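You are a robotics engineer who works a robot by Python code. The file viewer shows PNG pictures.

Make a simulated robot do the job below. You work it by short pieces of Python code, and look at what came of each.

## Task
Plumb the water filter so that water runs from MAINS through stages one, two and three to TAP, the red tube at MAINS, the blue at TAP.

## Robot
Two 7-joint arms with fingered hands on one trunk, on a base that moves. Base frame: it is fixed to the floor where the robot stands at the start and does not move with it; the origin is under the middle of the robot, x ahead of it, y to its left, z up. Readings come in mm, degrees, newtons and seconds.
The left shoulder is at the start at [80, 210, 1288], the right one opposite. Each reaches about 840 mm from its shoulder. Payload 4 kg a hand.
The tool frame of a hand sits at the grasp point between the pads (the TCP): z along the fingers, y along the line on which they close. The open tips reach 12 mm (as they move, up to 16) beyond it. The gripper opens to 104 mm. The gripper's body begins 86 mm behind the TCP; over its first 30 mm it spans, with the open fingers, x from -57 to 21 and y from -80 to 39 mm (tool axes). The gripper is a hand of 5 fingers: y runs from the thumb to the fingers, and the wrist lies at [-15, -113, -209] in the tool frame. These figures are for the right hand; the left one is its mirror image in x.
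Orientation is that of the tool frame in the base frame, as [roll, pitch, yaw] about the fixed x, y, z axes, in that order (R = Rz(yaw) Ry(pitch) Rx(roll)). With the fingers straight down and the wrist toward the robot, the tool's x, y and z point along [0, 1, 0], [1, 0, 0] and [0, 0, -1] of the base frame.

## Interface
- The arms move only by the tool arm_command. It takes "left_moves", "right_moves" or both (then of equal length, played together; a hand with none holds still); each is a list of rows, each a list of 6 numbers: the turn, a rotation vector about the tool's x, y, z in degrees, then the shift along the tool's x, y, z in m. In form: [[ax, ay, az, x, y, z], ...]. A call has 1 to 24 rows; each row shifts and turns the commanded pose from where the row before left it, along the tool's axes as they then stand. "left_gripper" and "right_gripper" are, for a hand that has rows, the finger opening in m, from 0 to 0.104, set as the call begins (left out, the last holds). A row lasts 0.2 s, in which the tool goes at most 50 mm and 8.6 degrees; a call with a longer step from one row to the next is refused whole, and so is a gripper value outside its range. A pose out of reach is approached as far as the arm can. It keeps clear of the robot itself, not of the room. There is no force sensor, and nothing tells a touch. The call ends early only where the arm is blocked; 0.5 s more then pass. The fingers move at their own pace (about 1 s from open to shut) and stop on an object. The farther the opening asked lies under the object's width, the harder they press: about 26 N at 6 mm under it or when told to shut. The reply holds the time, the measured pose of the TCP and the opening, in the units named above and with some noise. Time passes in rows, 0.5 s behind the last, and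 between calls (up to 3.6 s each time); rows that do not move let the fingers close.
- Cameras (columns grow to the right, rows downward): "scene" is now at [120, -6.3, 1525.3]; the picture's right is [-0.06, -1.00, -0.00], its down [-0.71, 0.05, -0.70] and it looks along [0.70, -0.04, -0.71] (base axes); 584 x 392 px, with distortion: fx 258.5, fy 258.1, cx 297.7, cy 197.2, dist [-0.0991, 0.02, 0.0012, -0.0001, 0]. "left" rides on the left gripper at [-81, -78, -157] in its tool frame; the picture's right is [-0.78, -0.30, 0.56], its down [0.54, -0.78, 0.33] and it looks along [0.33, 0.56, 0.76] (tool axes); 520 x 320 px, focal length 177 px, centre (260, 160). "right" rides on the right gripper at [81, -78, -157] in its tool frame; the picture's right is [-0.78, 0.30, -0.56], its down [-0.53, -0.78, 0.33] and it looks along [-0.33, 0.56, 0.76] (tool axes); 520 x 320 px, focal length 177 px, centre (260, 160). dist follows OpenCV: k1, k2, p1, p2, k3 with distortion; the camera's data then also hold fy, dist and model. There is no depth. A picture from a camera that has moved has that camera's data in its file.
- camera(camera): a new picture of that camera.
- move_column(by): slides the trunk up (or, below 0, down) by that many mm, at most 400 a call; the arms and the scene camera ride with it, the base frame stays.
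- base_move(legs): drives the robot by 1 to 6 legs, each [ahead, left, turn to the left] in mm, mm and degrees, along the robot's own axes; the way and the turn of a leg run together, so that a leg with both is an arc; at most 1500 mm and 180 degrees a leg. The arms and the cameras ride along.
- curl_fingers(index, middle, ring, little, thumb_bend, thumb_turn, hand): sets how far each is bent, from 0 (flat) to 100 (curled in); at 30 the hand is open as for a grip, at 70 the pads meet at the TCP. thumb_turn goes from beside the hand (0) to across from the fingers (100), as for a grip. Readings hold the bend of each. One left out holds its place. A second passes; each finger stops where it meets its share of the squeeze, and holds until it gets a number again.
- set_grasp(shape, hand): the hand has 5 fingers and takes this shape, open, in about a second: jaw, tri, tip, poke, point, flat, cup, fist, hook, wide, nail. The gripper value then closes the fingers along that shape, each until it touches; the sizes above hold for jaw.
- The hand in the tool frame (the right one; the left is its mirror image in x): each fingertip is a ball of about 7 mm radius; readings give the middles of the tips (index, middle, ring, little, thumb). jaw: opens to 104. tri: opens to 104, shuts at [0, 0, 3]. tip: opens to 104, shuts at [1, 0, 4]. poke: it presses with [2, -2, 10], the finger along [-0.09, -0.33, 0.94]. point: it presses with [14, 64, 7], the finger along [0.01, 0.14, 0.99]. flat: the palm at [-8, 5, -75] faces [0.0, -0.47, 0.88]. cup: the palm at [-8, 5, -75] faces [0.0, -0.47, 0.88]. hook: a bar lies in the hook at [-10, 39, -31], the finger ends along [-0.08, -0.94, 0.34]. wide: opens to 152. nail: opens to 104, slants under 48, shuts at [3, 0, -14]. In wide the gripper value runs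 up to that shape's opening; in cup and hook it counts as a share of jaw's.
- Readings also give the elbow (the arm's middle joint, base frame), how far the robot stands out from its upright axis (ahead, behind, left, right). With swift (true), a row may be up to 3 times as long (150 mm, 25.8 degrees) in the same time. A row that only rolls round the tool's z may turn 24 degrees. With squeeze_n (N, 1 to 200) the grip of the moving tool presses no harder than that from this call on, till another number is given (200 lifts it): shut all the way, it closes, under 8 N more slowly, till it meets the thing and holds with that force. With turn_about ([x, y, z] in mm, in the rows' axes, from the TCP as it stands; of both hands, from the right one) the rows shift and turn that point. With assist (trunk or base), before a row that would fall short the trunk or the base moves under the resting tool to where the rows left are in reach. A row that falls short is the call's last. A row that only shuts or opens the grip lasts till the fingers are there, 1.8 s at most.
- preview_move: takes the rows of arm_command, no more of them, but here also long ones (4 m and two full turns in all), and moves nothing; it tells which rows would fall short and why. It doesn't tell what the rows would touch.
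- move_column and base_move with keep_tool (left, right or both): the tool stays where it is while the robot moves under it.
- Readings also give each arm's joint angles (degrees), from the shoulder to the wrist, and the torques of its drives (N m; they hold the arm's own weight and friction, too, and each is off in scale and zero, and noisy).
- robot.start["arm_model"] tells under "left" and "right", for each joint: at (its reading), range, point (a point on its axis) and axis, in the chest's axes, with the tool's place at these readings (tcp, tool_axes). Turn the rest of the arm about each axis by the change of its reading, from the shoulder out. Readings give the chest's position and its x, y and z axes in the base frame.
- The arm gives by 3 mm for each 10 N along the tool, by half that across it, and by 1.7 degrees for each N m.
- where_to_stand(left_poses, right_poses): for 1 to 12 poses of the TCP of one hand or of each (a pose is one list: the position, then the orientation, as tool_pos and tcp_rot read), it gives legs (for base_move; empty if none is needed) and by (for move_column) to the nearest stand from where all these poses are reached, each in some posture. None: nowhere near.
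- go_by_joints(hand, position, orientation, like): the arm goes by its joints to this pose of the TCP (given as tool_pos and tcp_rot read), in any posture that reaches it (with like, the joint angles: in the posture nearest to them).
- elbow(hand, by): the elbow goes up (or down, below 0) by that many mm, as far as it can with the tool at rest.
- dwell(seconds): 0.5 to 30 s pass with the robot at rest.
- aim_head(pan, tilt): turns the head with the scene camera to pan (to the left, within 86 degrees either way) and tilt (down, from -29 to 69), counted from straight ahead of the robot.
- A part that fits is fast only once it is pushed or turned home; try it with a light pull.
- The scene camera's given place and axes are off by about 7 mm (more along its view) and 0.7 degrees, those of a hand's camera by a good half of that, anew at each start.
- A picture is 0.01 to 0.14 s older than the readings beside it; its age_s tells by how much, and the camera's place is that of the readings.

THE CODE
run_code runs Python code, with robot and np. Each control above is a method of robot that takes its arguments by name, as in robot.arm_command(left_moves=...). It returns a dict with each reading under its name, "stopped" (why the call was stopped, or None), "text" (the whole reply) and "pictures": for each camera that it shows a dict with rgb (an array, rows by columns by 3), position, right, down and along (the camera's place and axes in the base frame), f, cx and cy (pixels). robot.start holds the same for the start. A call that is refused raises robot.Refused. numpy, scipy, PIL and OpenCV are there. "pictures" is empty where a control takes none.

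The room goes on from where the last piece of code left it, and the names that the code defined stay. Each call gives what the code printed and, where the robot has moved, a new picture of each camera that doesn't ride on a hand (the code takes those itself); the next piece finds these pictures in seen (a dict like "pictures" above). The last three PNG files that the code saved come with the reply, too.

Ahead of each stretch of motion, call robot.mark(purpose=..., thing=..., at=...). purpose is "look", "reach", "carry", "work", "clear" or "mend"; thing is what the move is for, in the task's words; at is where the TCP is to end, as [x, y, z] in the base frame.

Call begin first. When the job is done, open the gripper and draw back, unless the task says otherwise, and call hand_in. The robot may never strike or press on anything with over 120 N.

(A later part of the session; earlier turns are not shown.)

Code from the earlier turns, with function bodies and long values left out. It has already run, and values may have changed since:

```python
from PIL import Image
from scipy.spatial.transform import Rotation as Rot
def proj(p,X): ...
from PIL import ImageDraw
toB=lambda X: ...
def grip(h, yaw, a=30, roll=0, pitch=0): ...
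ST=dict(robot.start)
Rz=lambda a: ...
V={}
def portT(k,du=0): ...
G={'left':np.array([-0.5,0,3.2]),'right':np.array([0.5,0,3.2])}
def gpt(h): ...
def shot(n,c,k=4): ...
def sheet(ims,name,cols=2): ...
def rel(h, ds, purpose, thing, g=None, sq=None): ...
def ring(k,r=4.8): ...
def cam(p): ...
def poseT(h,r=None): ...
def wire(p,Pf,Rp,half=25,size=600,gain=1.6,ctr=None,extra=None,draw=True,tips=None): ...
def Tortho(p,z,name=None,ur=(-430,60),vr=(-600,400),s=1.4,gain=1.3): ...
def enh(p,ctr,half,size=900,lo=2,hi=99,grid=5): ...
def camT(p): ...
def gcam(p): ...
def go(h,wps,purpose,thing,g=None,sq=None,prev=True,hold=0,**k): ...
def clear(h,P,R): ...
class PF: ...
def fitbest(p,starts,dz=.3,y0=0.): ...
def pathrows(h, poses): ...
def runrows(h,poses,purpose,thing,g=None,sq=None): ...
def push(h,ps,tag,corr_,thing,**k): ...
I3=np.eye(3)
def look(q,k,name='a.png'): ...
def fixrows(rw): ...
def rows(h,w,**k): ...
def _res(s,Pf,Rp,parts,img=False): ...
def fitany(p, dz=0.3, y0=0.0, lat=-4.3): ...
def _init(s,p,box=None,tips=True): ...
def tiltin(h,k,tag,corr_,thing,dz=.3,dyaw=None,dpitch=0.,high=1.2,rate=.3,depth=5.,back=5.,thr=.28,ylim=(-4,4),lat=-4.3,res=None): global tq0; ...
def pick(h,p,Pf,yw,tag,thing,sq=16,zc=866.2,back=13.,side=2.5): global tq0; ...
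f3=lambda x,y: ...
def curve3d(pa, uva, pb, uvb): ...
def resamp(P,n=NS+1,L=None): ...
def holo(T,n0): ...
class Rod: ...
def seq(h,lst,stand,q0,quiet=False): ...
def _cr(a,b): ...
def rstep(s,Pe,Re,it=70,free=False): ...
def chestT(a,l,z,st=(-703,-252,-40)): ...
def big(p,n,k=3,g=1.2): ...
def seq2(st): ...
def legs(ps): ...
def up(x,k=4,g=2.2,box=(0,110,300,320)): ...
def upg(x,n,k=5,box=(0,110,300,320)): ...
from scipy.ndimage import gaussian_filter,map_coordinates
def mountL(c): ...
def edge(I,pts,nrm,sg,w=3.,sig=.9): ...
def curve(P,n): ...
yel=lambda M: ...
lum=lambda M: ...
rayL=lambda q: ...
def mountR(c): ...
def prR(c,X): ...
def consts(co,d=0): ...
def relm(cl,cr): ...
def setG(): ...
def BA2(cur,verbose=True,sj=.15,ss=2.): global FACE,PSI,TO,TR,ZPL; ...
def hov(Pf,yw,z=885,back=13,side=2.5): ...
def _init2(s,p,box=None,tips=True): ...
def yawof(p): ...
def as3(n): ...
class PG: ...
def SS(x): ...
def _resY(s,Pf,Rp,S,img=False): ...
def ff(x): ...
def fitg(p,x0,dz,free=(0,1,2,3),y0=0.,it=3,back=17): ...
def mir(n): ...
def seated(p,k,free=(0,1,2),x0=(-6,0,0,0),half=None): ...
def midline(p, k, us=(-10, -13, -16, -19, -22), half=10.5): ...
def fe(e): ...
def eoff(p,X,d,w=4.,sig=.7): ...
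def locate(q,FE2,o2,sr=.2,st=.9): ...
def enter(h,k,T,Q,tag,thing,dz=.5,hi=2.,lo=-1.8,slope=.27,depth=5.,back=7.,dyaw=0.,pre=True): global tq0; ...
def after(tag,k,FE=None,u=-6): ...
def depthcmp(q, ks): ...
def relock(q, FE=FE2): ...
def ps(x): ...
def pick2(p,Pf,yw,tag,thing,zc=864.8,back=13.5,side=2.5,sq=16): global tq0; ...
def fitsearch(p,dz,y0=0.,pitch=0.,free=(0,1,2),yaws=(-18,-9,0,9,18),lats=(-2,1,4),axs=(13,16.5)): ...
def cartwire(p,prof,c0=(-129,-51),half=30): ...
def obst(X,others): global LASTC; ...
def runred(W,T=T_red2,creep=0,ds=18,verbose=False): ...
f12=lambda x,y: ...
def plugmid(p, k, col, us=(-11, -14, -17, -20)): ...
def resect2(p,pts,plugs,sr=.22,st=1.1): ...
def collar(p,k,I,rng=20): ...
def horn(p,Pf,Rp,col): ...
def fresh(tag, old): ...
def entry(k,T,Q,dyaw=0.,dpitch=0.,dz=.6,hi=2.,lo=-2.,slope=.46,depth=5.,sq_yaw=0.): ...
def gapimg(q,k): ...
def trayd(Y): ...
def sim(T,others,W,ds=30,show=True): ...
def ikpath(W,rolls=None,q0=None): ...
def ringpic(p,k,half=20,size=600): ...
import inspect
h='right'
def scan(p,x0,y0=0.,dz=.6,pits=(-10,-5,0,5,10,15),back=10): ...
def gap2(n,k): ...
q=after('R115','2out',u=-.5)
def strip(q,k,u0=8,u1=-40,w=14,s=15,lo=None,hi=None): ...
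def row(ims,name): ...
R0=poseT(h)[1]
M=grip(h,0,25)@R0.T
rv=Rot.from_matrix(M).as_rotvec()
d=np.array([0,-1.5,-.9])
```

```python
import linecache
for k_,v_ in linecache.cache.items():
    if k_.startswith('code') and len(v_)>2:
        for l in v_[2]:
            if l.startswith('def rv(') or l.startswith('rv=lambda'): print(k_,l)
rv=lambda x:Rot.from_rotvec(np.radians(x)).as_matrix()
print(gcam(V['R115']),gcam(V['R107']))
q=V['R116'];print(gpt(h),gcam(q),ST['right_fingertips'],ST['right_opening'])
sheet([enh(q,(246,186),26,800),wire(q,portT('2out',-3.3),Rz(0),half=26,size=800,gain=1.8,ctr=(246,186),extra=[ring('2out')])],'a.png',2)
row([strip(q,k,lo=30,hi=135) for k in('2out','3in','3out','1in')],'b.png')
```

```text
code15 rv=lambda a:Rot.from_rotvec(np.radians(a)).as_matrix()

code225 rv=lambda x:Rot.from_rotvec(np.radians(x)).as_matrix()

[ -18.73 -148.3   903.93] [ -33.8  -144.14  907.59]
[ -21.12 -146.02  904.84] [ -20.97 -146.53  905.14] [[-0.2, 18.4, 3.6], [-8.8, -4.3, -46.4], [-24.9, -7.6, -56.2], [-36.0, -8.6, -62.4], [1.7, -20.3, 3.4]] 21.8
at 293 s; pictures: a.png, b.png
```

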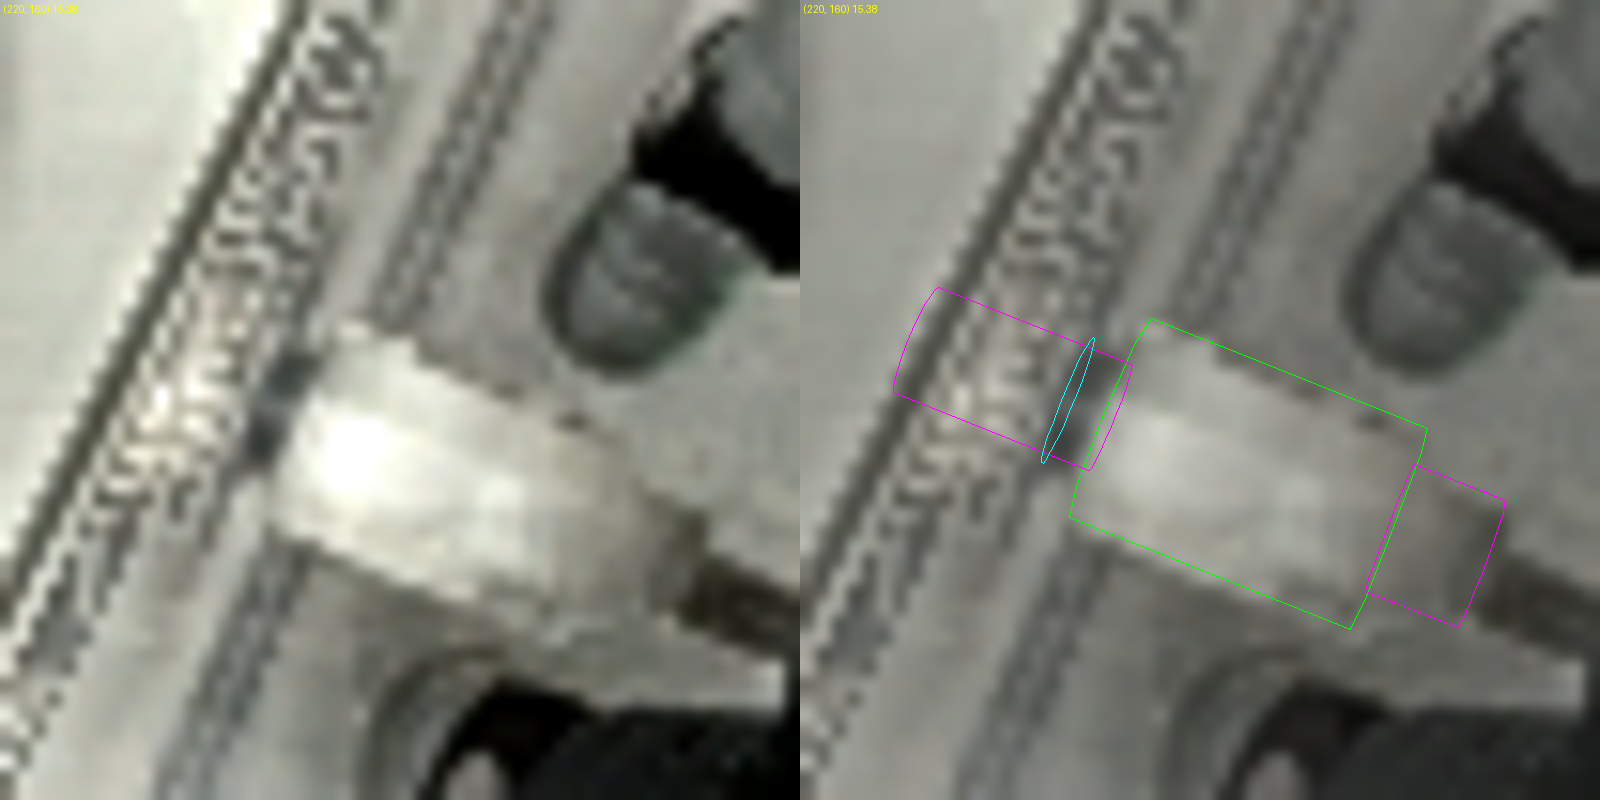

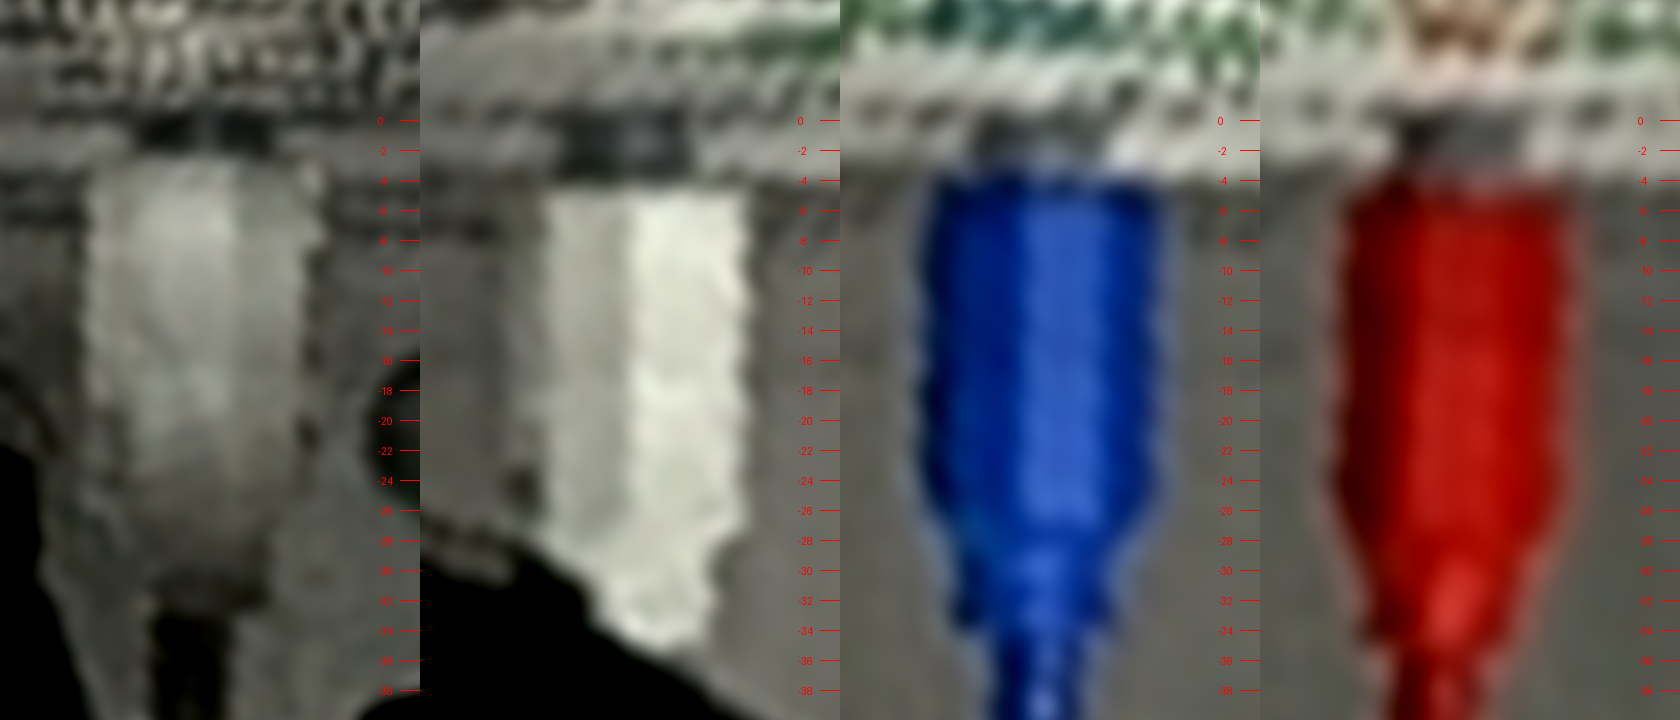

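```python
rel(h,[(0,0,2),(0,0,0),(0,0,0),(0,0,0),(3,0,0),(3,0,0),(3,0,0),(2,0,0),(1,0,0)],'work','white tube, end for stage two OUT',g=0,sq=18)
q=after('R117','2out',u=-3.)
row([strip(q,k,lo=30,hi=135) for k in('2out','3in','3out','1in')],'b.png')
```

```text
pinch [ -16.22 -146.66  907.3 ] moved [ 4.97 -0.62  2.5 ] turn [-0.11  0.8  -0.24] open 7.3 stopped None tq [0.8, 12.71, -5.39, 4.95, -0.67, 3.46, 0.36]
R117 g [ -16.22 -146.66  907.3 ] [ -13.98 -146.68  906.44] F [12.84 -0.13  2.1 ] [1.3, 11.1, 3.6] [-2.5, -12.2, 3.8] 7.3
at 296 s; pictures: scene, a.png, b.png
```

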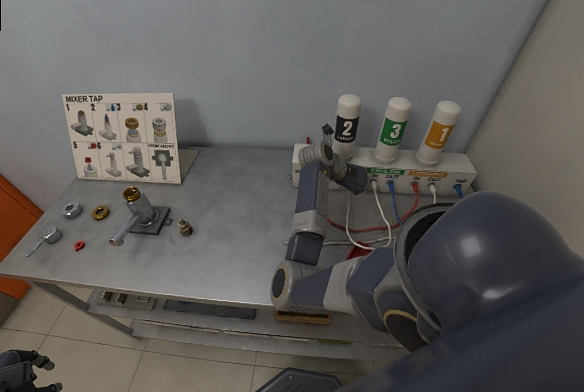

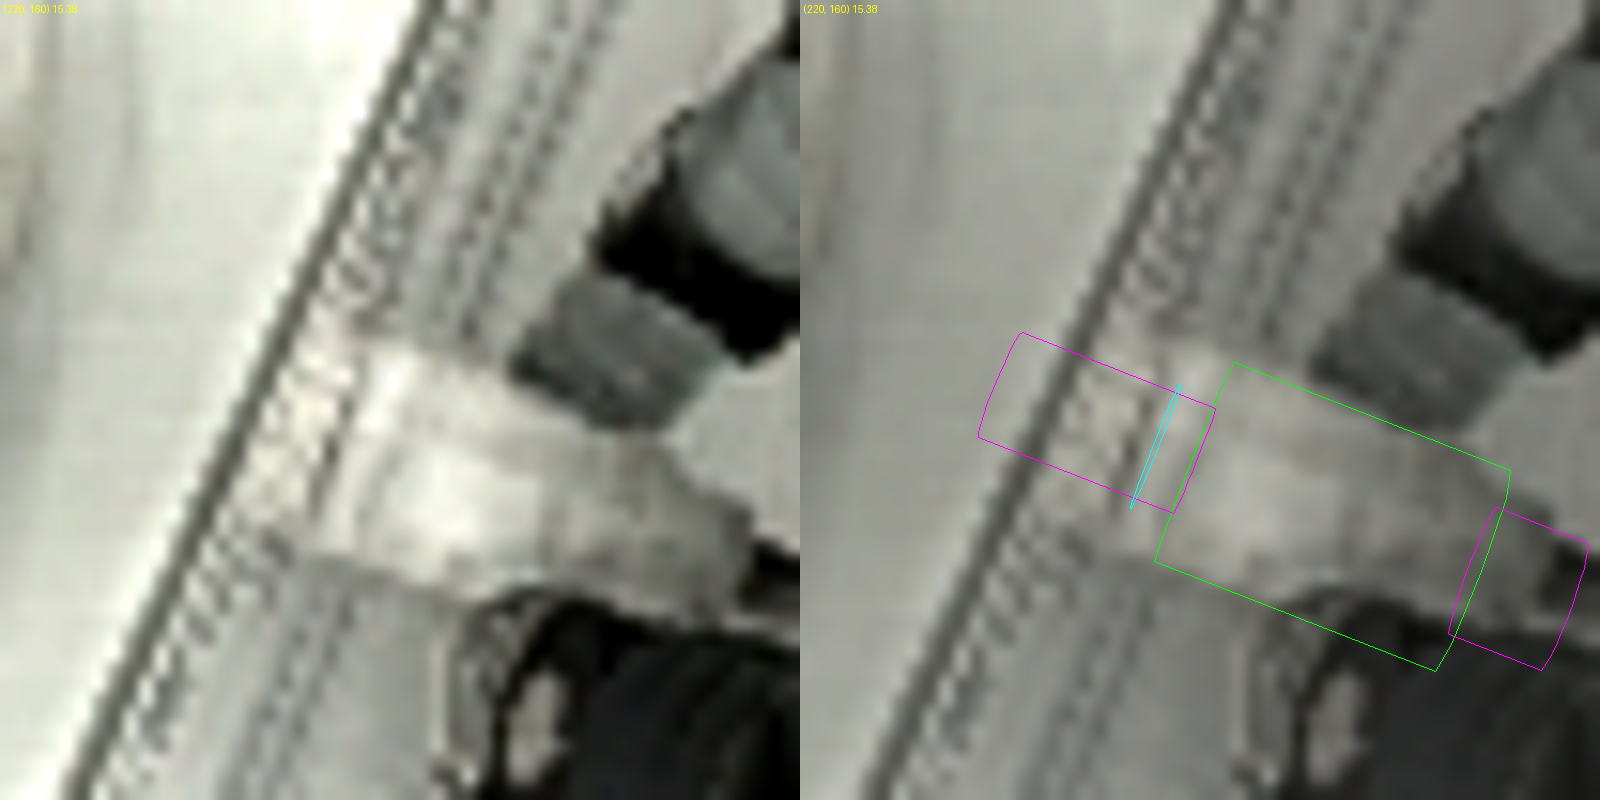

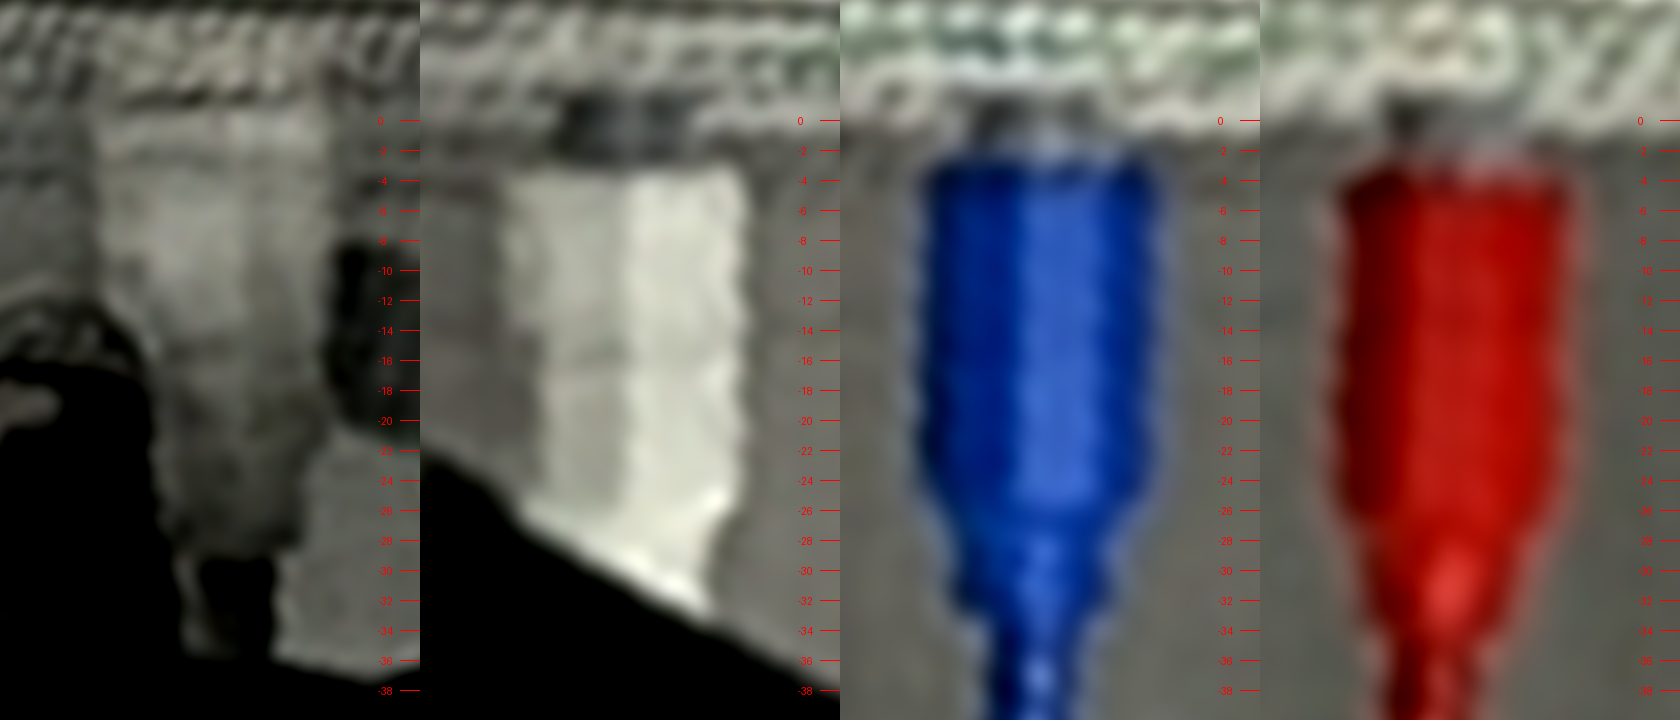

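```python
rel(h,[(2,0,0),(1.5,0,0)],'work','white tube, end for stage two OUT')
q=after('R118','2out',u=0.)
row([strip(q,k,lo=30,hi=135) for k in('2out','3in','3out','1in')],'b.png')
```

```text
pinch [ -14.6  -147.77  906.2 ] moved [ 1.62 -1.12 -1.1 ] turn [ 0. -0.  0.] open 7.3 stopped None tq [1.42, 13.56, -6.04, 5.41, -0.82, 4.36, 0.53]
R118 g [ -14.6  -147.77  906.2 ] [ -12.25 -146.07  906.66] F [16.83 -1.17  2.78] [1.8, 10.2, 4.1] [-2.5, -12.2, 3.8] 7.3
at 296 s; pictures: scene, a.png, b.png
```

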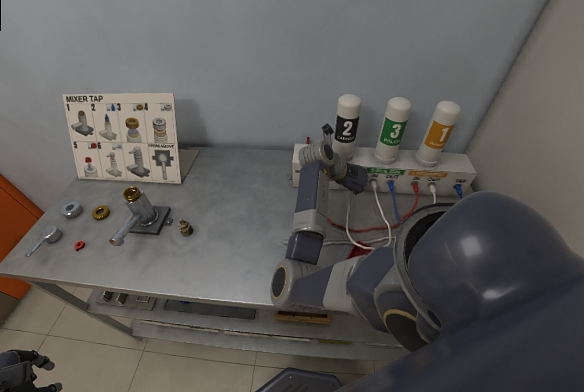

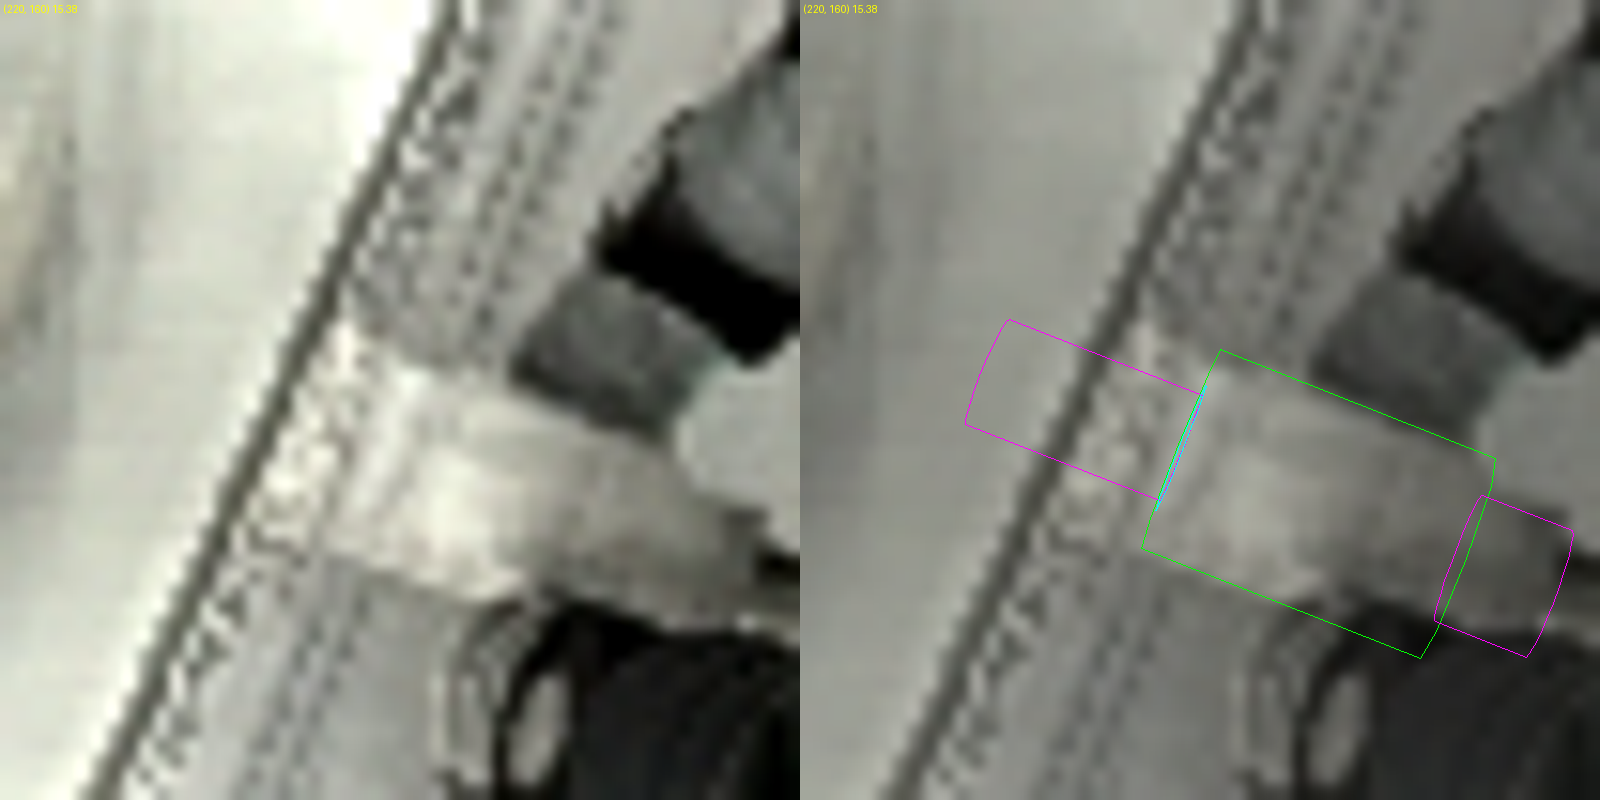

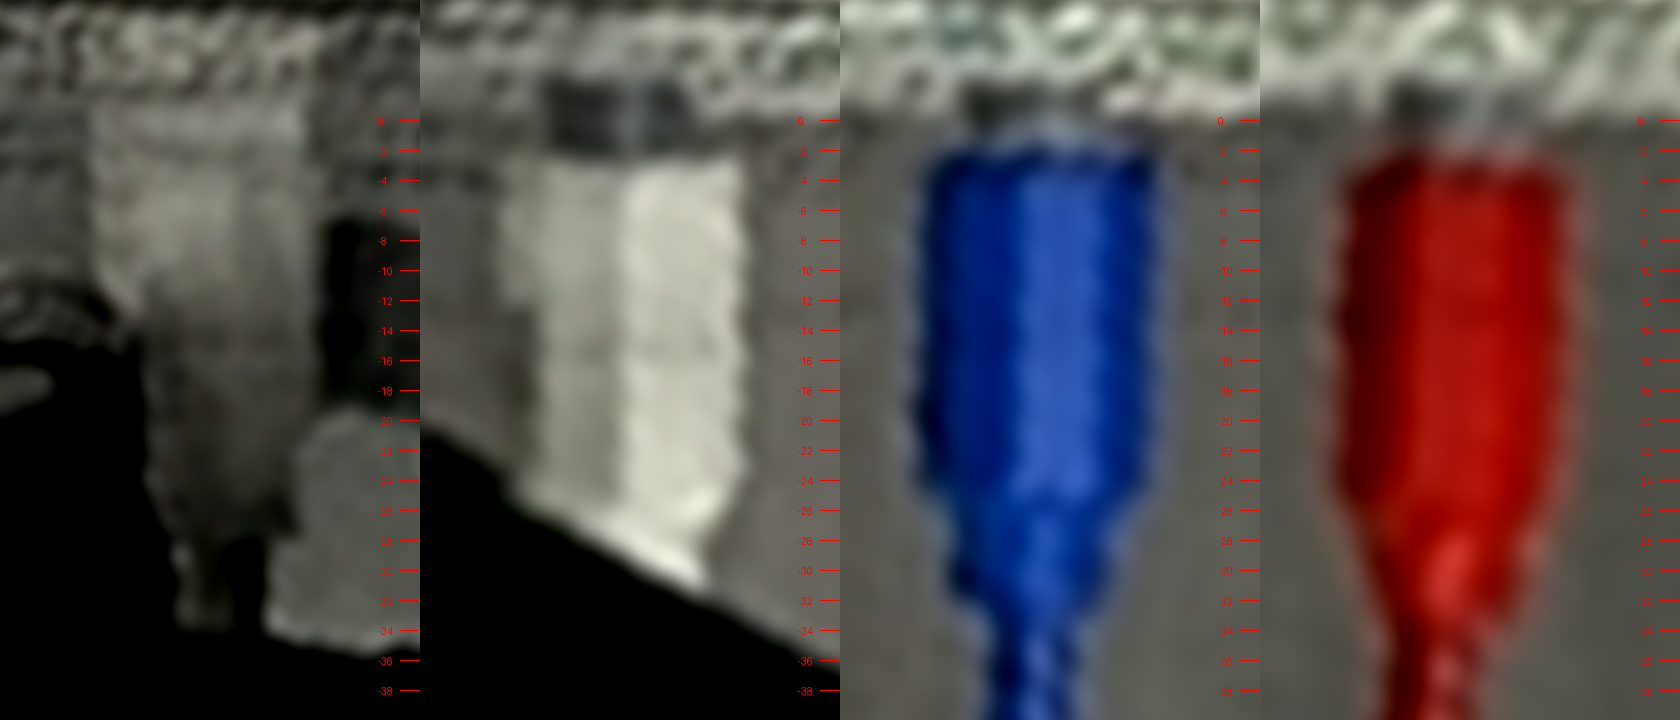

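```python
rel(h,[(-5,0,0),(-5,0,0),(-4,0,0)],'work','white tube, end for stage two OUT')
q=after('R119','2out',u=0.)
row([strip(q,k,lo=30,hi=135) for k in('2out','3in','3out','1in')],'b.png')
```

```text
pinch [ -17.99 -144.56  907.24] moved [-3.47  3.18  1.  ] turn [ 0.02 -0.7   0.6 ] open 7.0 stopped None tq [0.14, 8.39, -2.24, 5.48, -1.24, 0.03, 0.0]
R119 g [ -17.99 -144.56  907.24] [ -16.18 -146.6   906.43] F [-3.27 -0.82  2.21] [1.8, 10.2, 4.1] [-0.4, -14.0, 2.8] 7.0
at 297 s; pictures: scene, a.png, b.png
```

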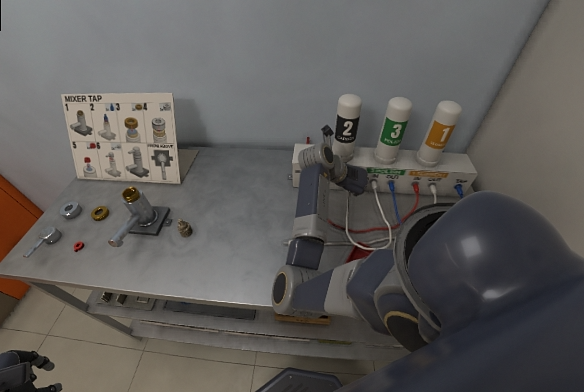

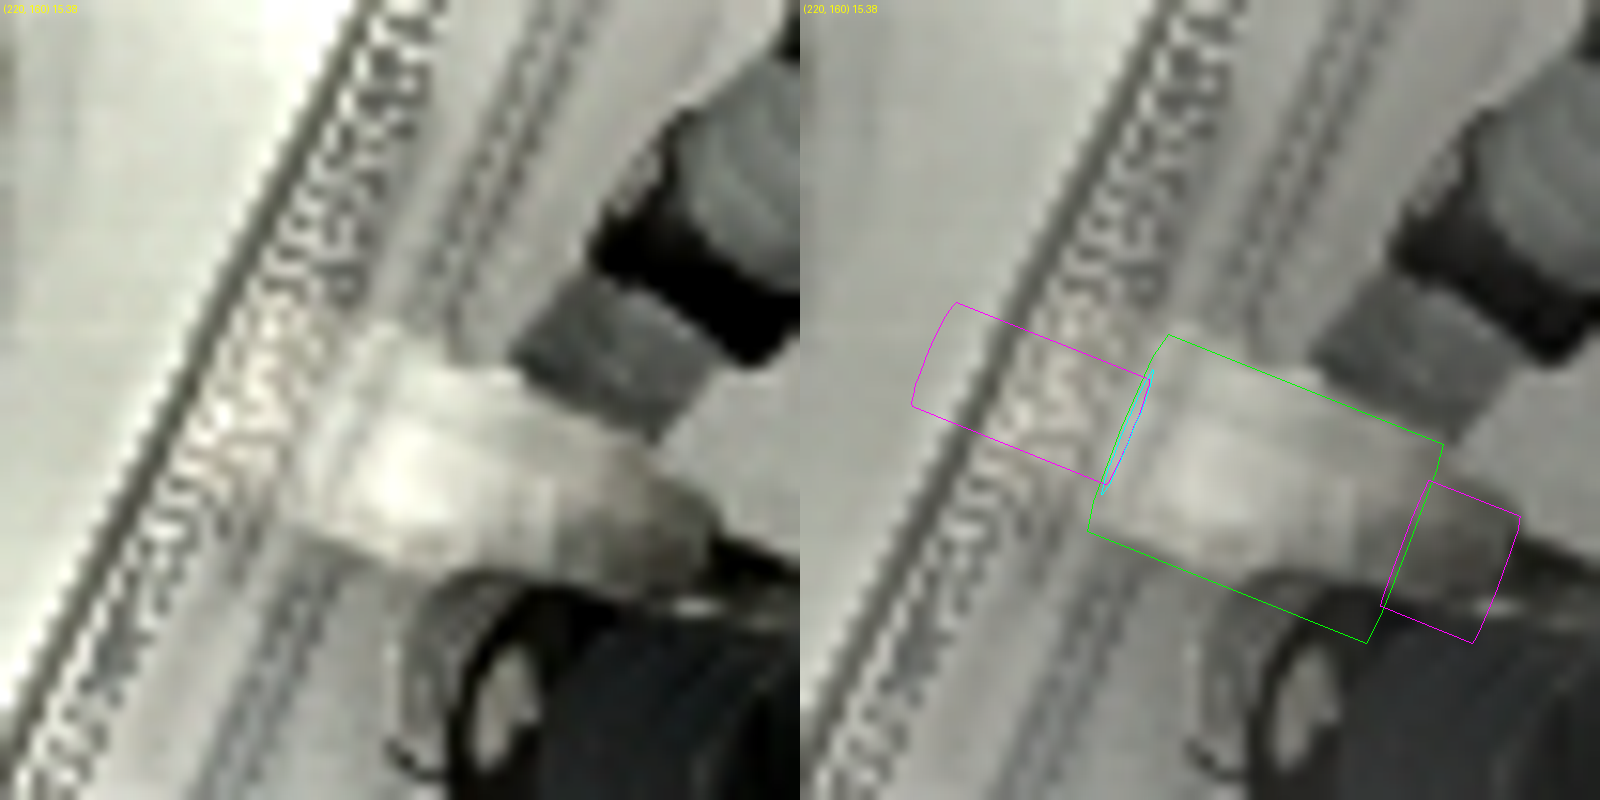

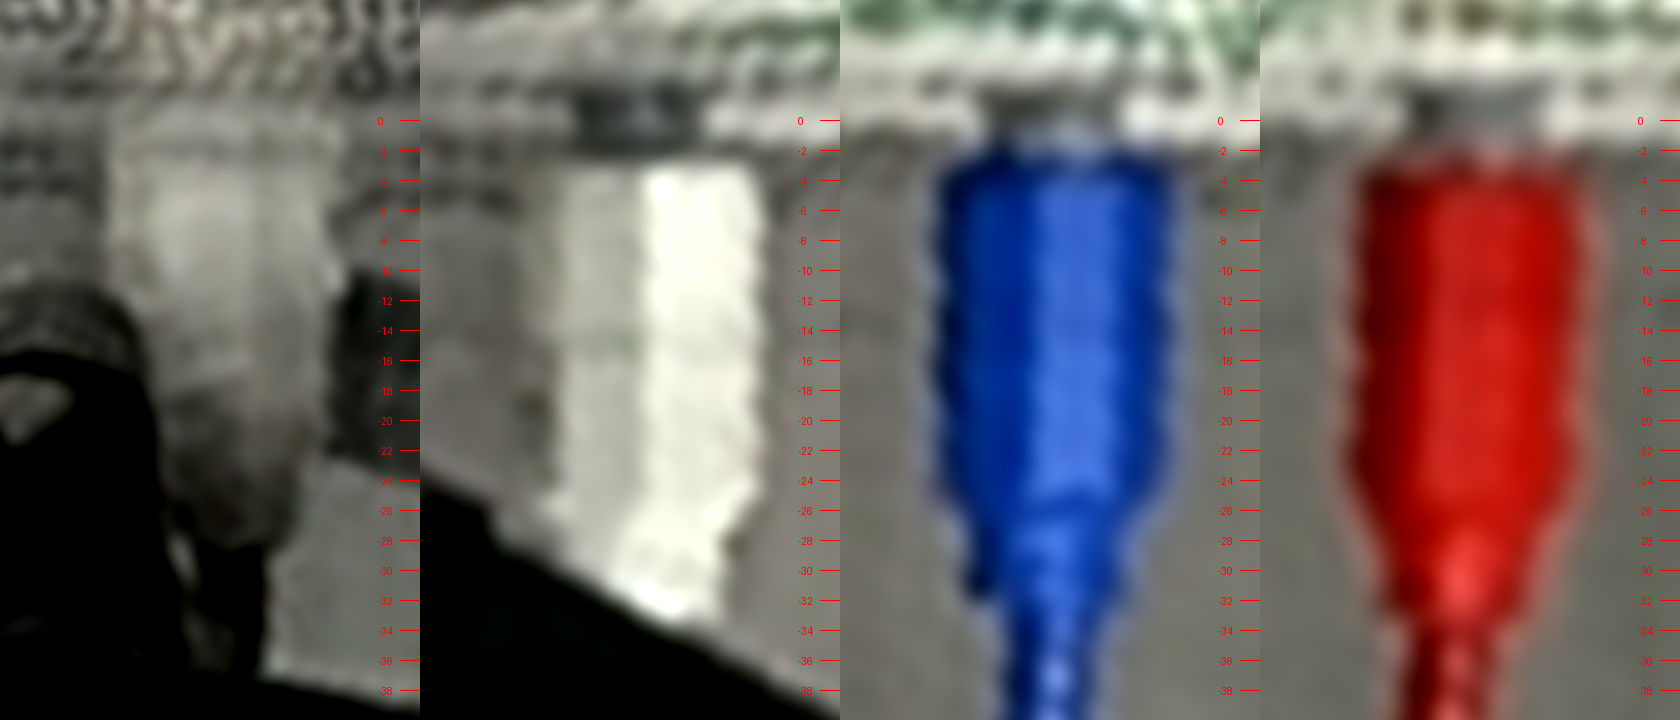

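```python
NAME={'MAINS':'red tube at MAINS','2in':'white tube at stage two IN','2out':'white tube at stage two OUT','3in':'white tube at stage three IN','3out':'blue tube at stage three OUT','1in':'red tube at stage one IN','1out':'white tube at stage one OUT','TAP':'blue tube at TAP'}
for k in NAME: print(k,[clear(h,np.array([-12,portT(k)[1]-2.5,907.]),grip(h,0,a)) for a in(25,28,30)])
def hop(k,frm,tilt=26,u=-22.5,zc=937,z=907.,side=-2.5,roll=0):
    rel(h,[(1.5,0,0),(0,0,0)],'clear',NAME[frm],g=27)
    g0=gpt(h);R0=poseT(h)[1];R1=grip(h,0,tilt,roll);v=portT(k)[1]+side;s=np.sign(v-g0[1])
    go(h,[(g0+[-3,0,16],R0,22),(np.array([-27,g0[1]+s*16,zc]),R1,40),(np.array([-27,v-s*14,zc]),R1,40),(np.array([u-1,v,z+16]),R1,20),(np.array([u,v,z]),R1,9)],'reach',NAME[k],wmax=8.4,ease=False)
```

```text
MAINS [np.float64(160.2), np.float64(163.3), np.float64(165.6)]
2in [np.float64(79.3), np.float64(84.2), np.float64(87.8)]
2out [np.float64(33.9), np.float64(41.5), np.float64(46.7)]
3in [np.float64(15.6), np.float64(25.1), np.float64(31.5)]
3out [np.float64(34.0), np.float64(41.5), np.float64(46.8)]
1in [np.float64(15.6), np.float64(25.0), np.float64(31.4)]
1out [np.float64(34.1), np.float64(41.6), np.float64(46.9)]
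TAP [np.float64(18.7), np.float64(27.8), np.float64(34.0)]
at 297 s; pictures: none, as the robot has not moved
```

```python
hop('MAINS','2out')
tq0=np.array(ST['right_joint torques'])
q=after('R120','MAINS',u=-4.5)
row([strip(q,k,lo=20,hi=170) for k in('MAINS','2in','2out','3in')],'b.png')
```

```text
pinch [ -19.79 -147.58  907.64] moved [-1.79 -3.02  0.4 ] turn [ 0.09  0.   -0.26] open 22.8 stopped None tq [0.21, 9.29, -2.76, 4.3, -0.76, 0.52, -0.02]
7 rows; pinch [-20.73  -0.46 905.15] err [ 1.78  2.05 -1.85] rot err [-0.17  0.09 -0.01] open 28.3 q [-19.3, 46.9, 46.2, 62.8, -75.4, -88.1, 115.8] elb [-413.   28. 1035.]
R120 g [-20.73  -0.46 905.15] [-20.43   0.25 905.26] F [0. 0. 0.] [0.1, 21.2, 4.4] [-0.8, -22.0, 2.9] 28.3
at 300 s; pictures: scene, a.png, b.png
```

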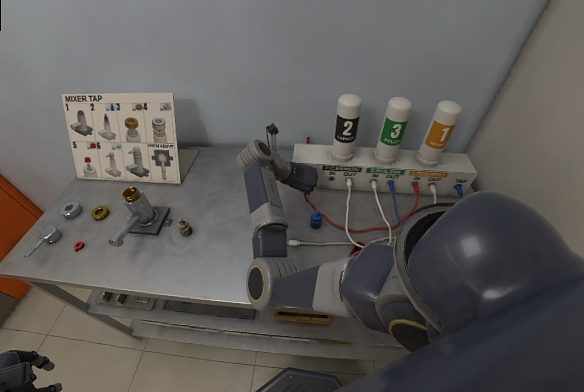

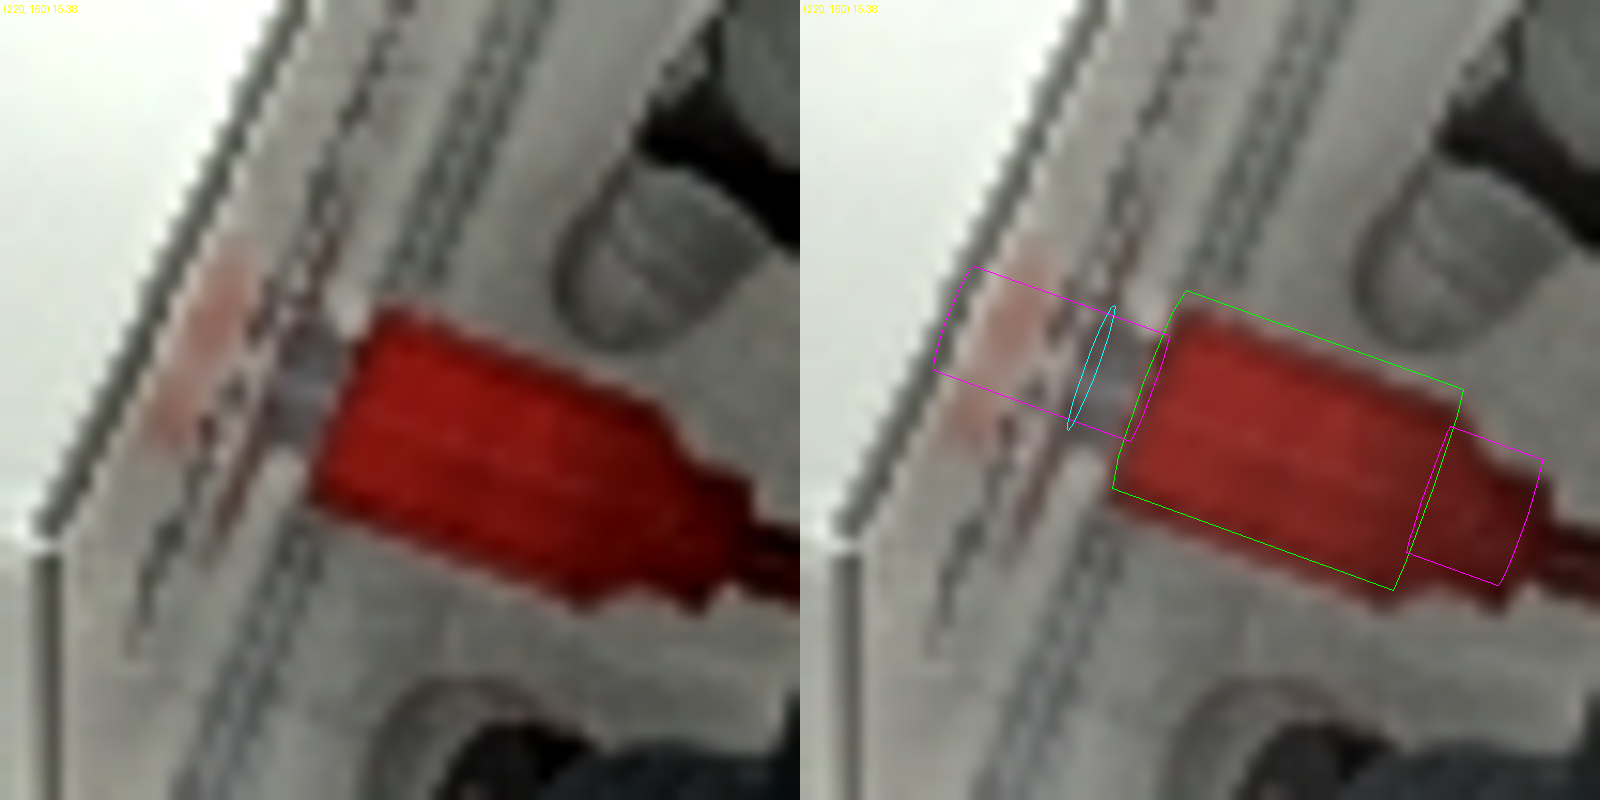

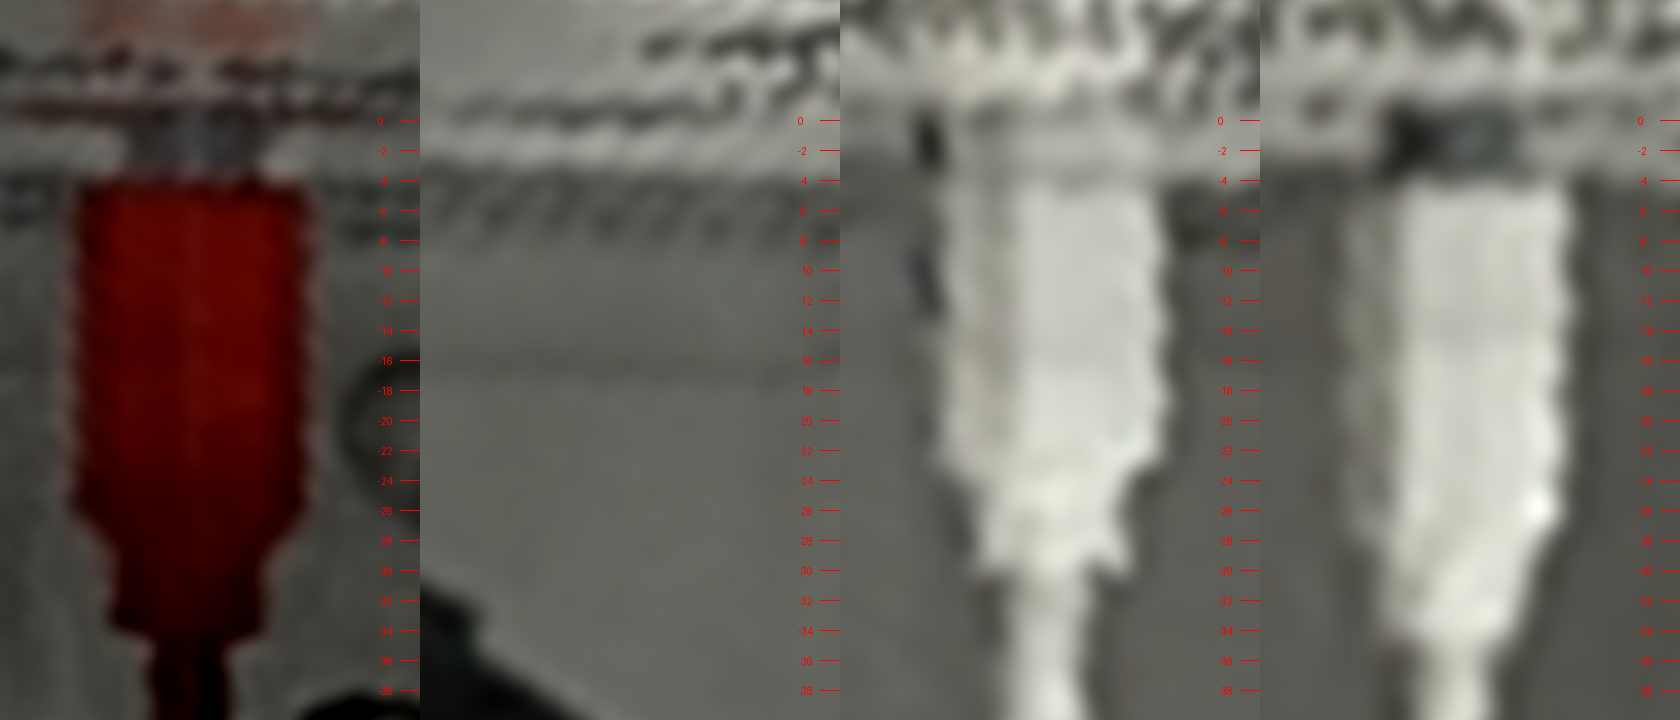

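```python
def press(k,tag,d,L=18.,others=()):
    d=np.array(d,float);n=int(L//3.5)
    rel(h,[d*.7,d*.3,(0,0,0),(0,0,0)]+[(3.5,0,0)]*n+[(L-3.5*n,0,0)],'work',NAME[k],g=0,sq=18)
    q=after(tag,k,u=0.);row([strip(q,j,lo=20,hi=150) for j in (k,)+tuple(others)],'b.png');return q
q=press('MAINS','R121',(-1.5,-1.8,1.8),others=('2out','3in'))
```

```text
pinch [-11.74  -2.8  908.54] moved [ 9.03 -2.29  3.4 ] turn [-0.36  0.4  -0.27] open 9.8 stopped None tq [1.81, 14.68, -4.84, 4.72, -1.15, 3.78, 0.42]
R121 g [-11.74  -2.8  908.54] [-11.26  -2.34 908.1 ] F [15.89  2.07 -0.93] [0.6, 11.3, 4.7] [-4.3, -12.6, 1.9] 9.8
at 302 s; pictures: scene, a.png, b.png
```

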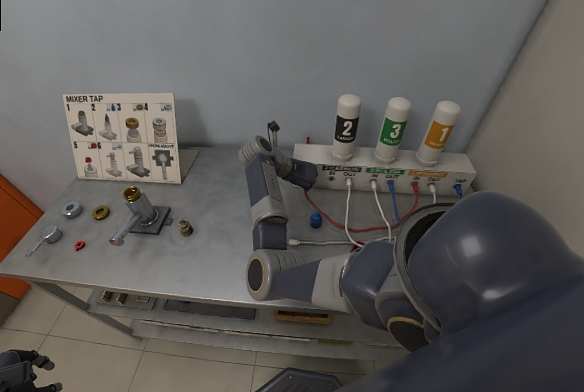

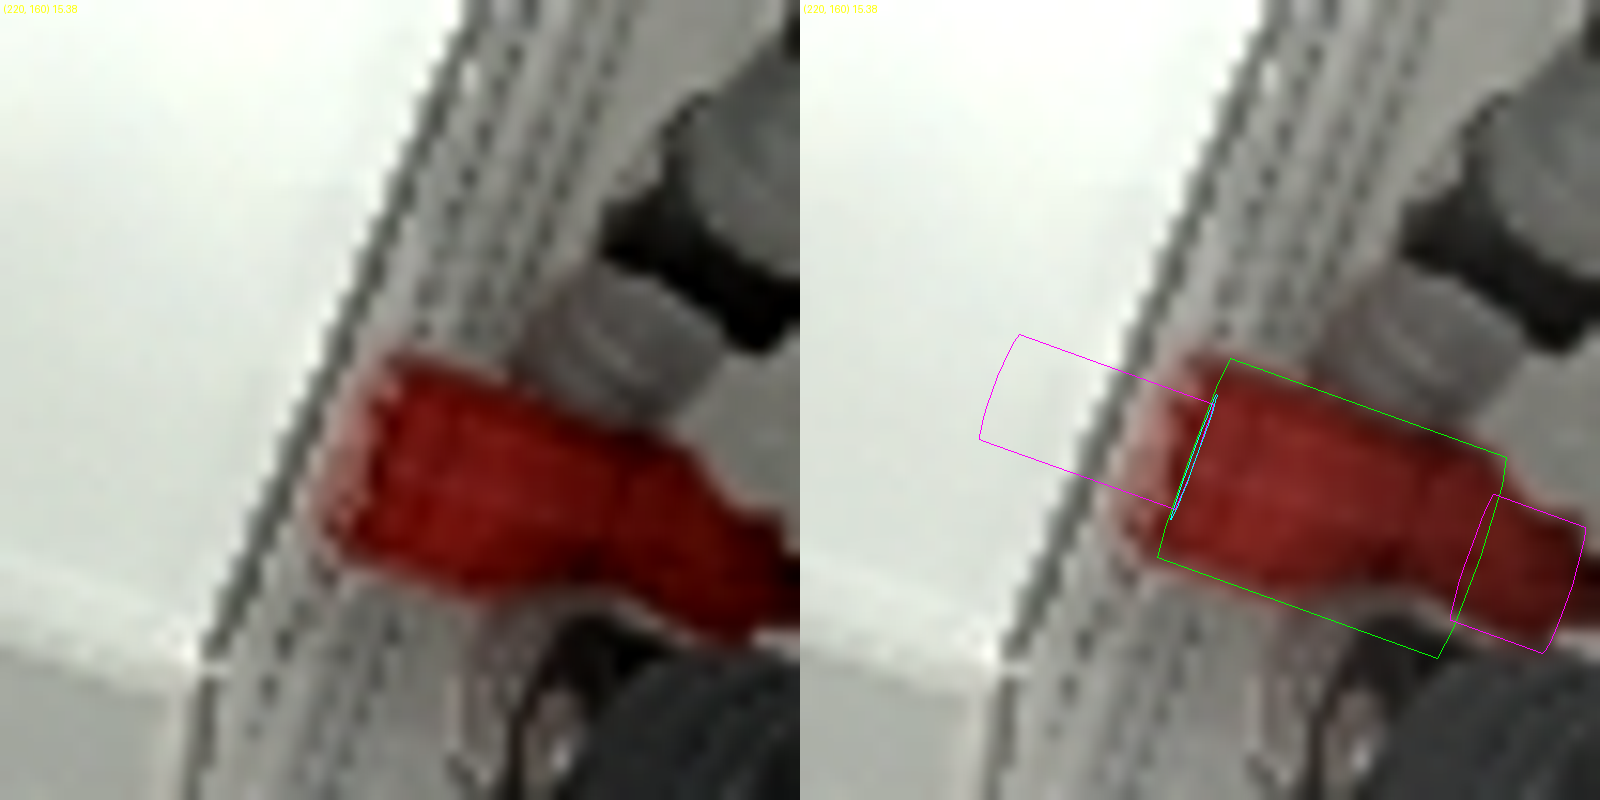

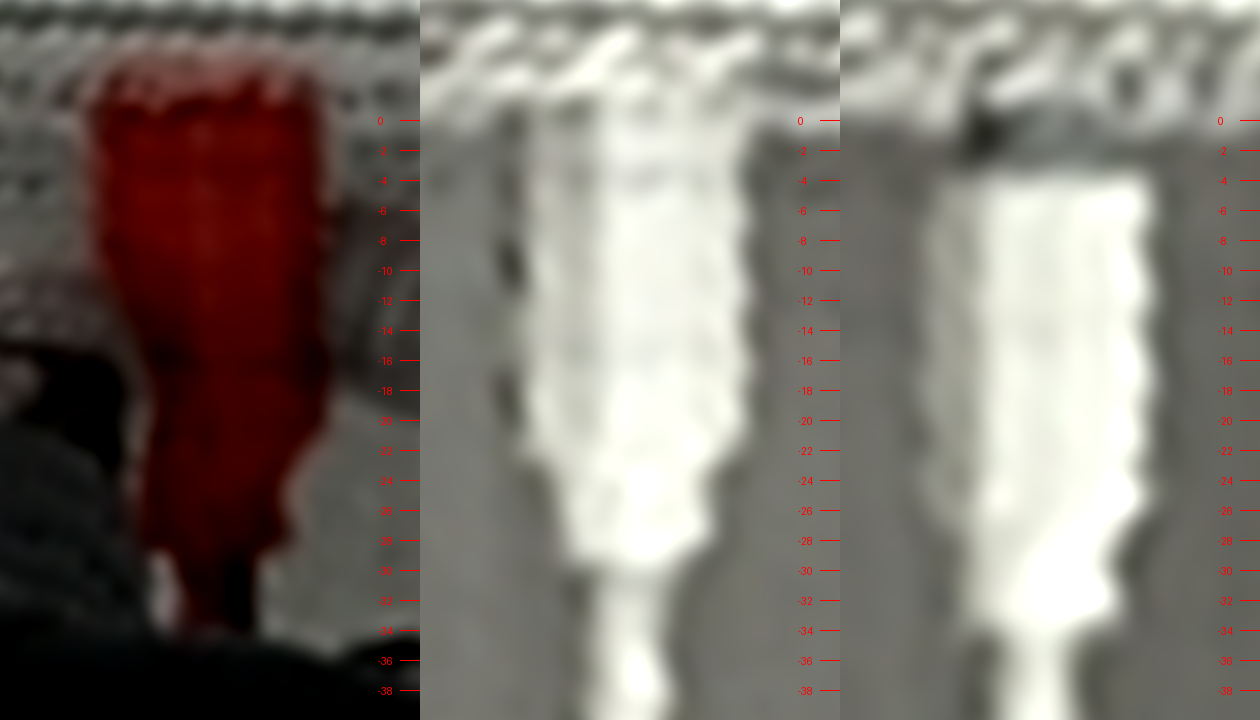

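```python
def pull(k,tag,L=14.,others=()):
    rel(h,[(-5,0,0),(-5,0,0),(10-L,0,0)],'work',NAME[k])
    q=after(tag,k,u=0.);row([strip(q,j,lo=20,hi=150) for j in (k,)+tuple(others)],'b.png');return q
q=pull('MAINS','R122',others=('2out','3in'))
s_=shot('S122','scene',5)
Tortho(s_,867.3,'c.png',ur=(-400,40),vr=(-520,160),s=2)
```

```text
pinch [-15.85  -2.79 908.16] moved [-4.17 -0.04 -0.4 ] turn [ 0.36 -0.6   0.37] open 9.8 stopped None tq [-1.27, 10.67, -2.6, 4.03, -0.45, -0.27, -0.12]
R122 g [-15.85  -2.79 908.16] [-14.4   -2.67 908.54] F [-3.14  1.39 -0.4 ] [0.6, 11.3, 4.7] [0.0, -13.9, 1.9] 9.8
at 303 s; pictures: scene, a.png, b.png, c.png
```

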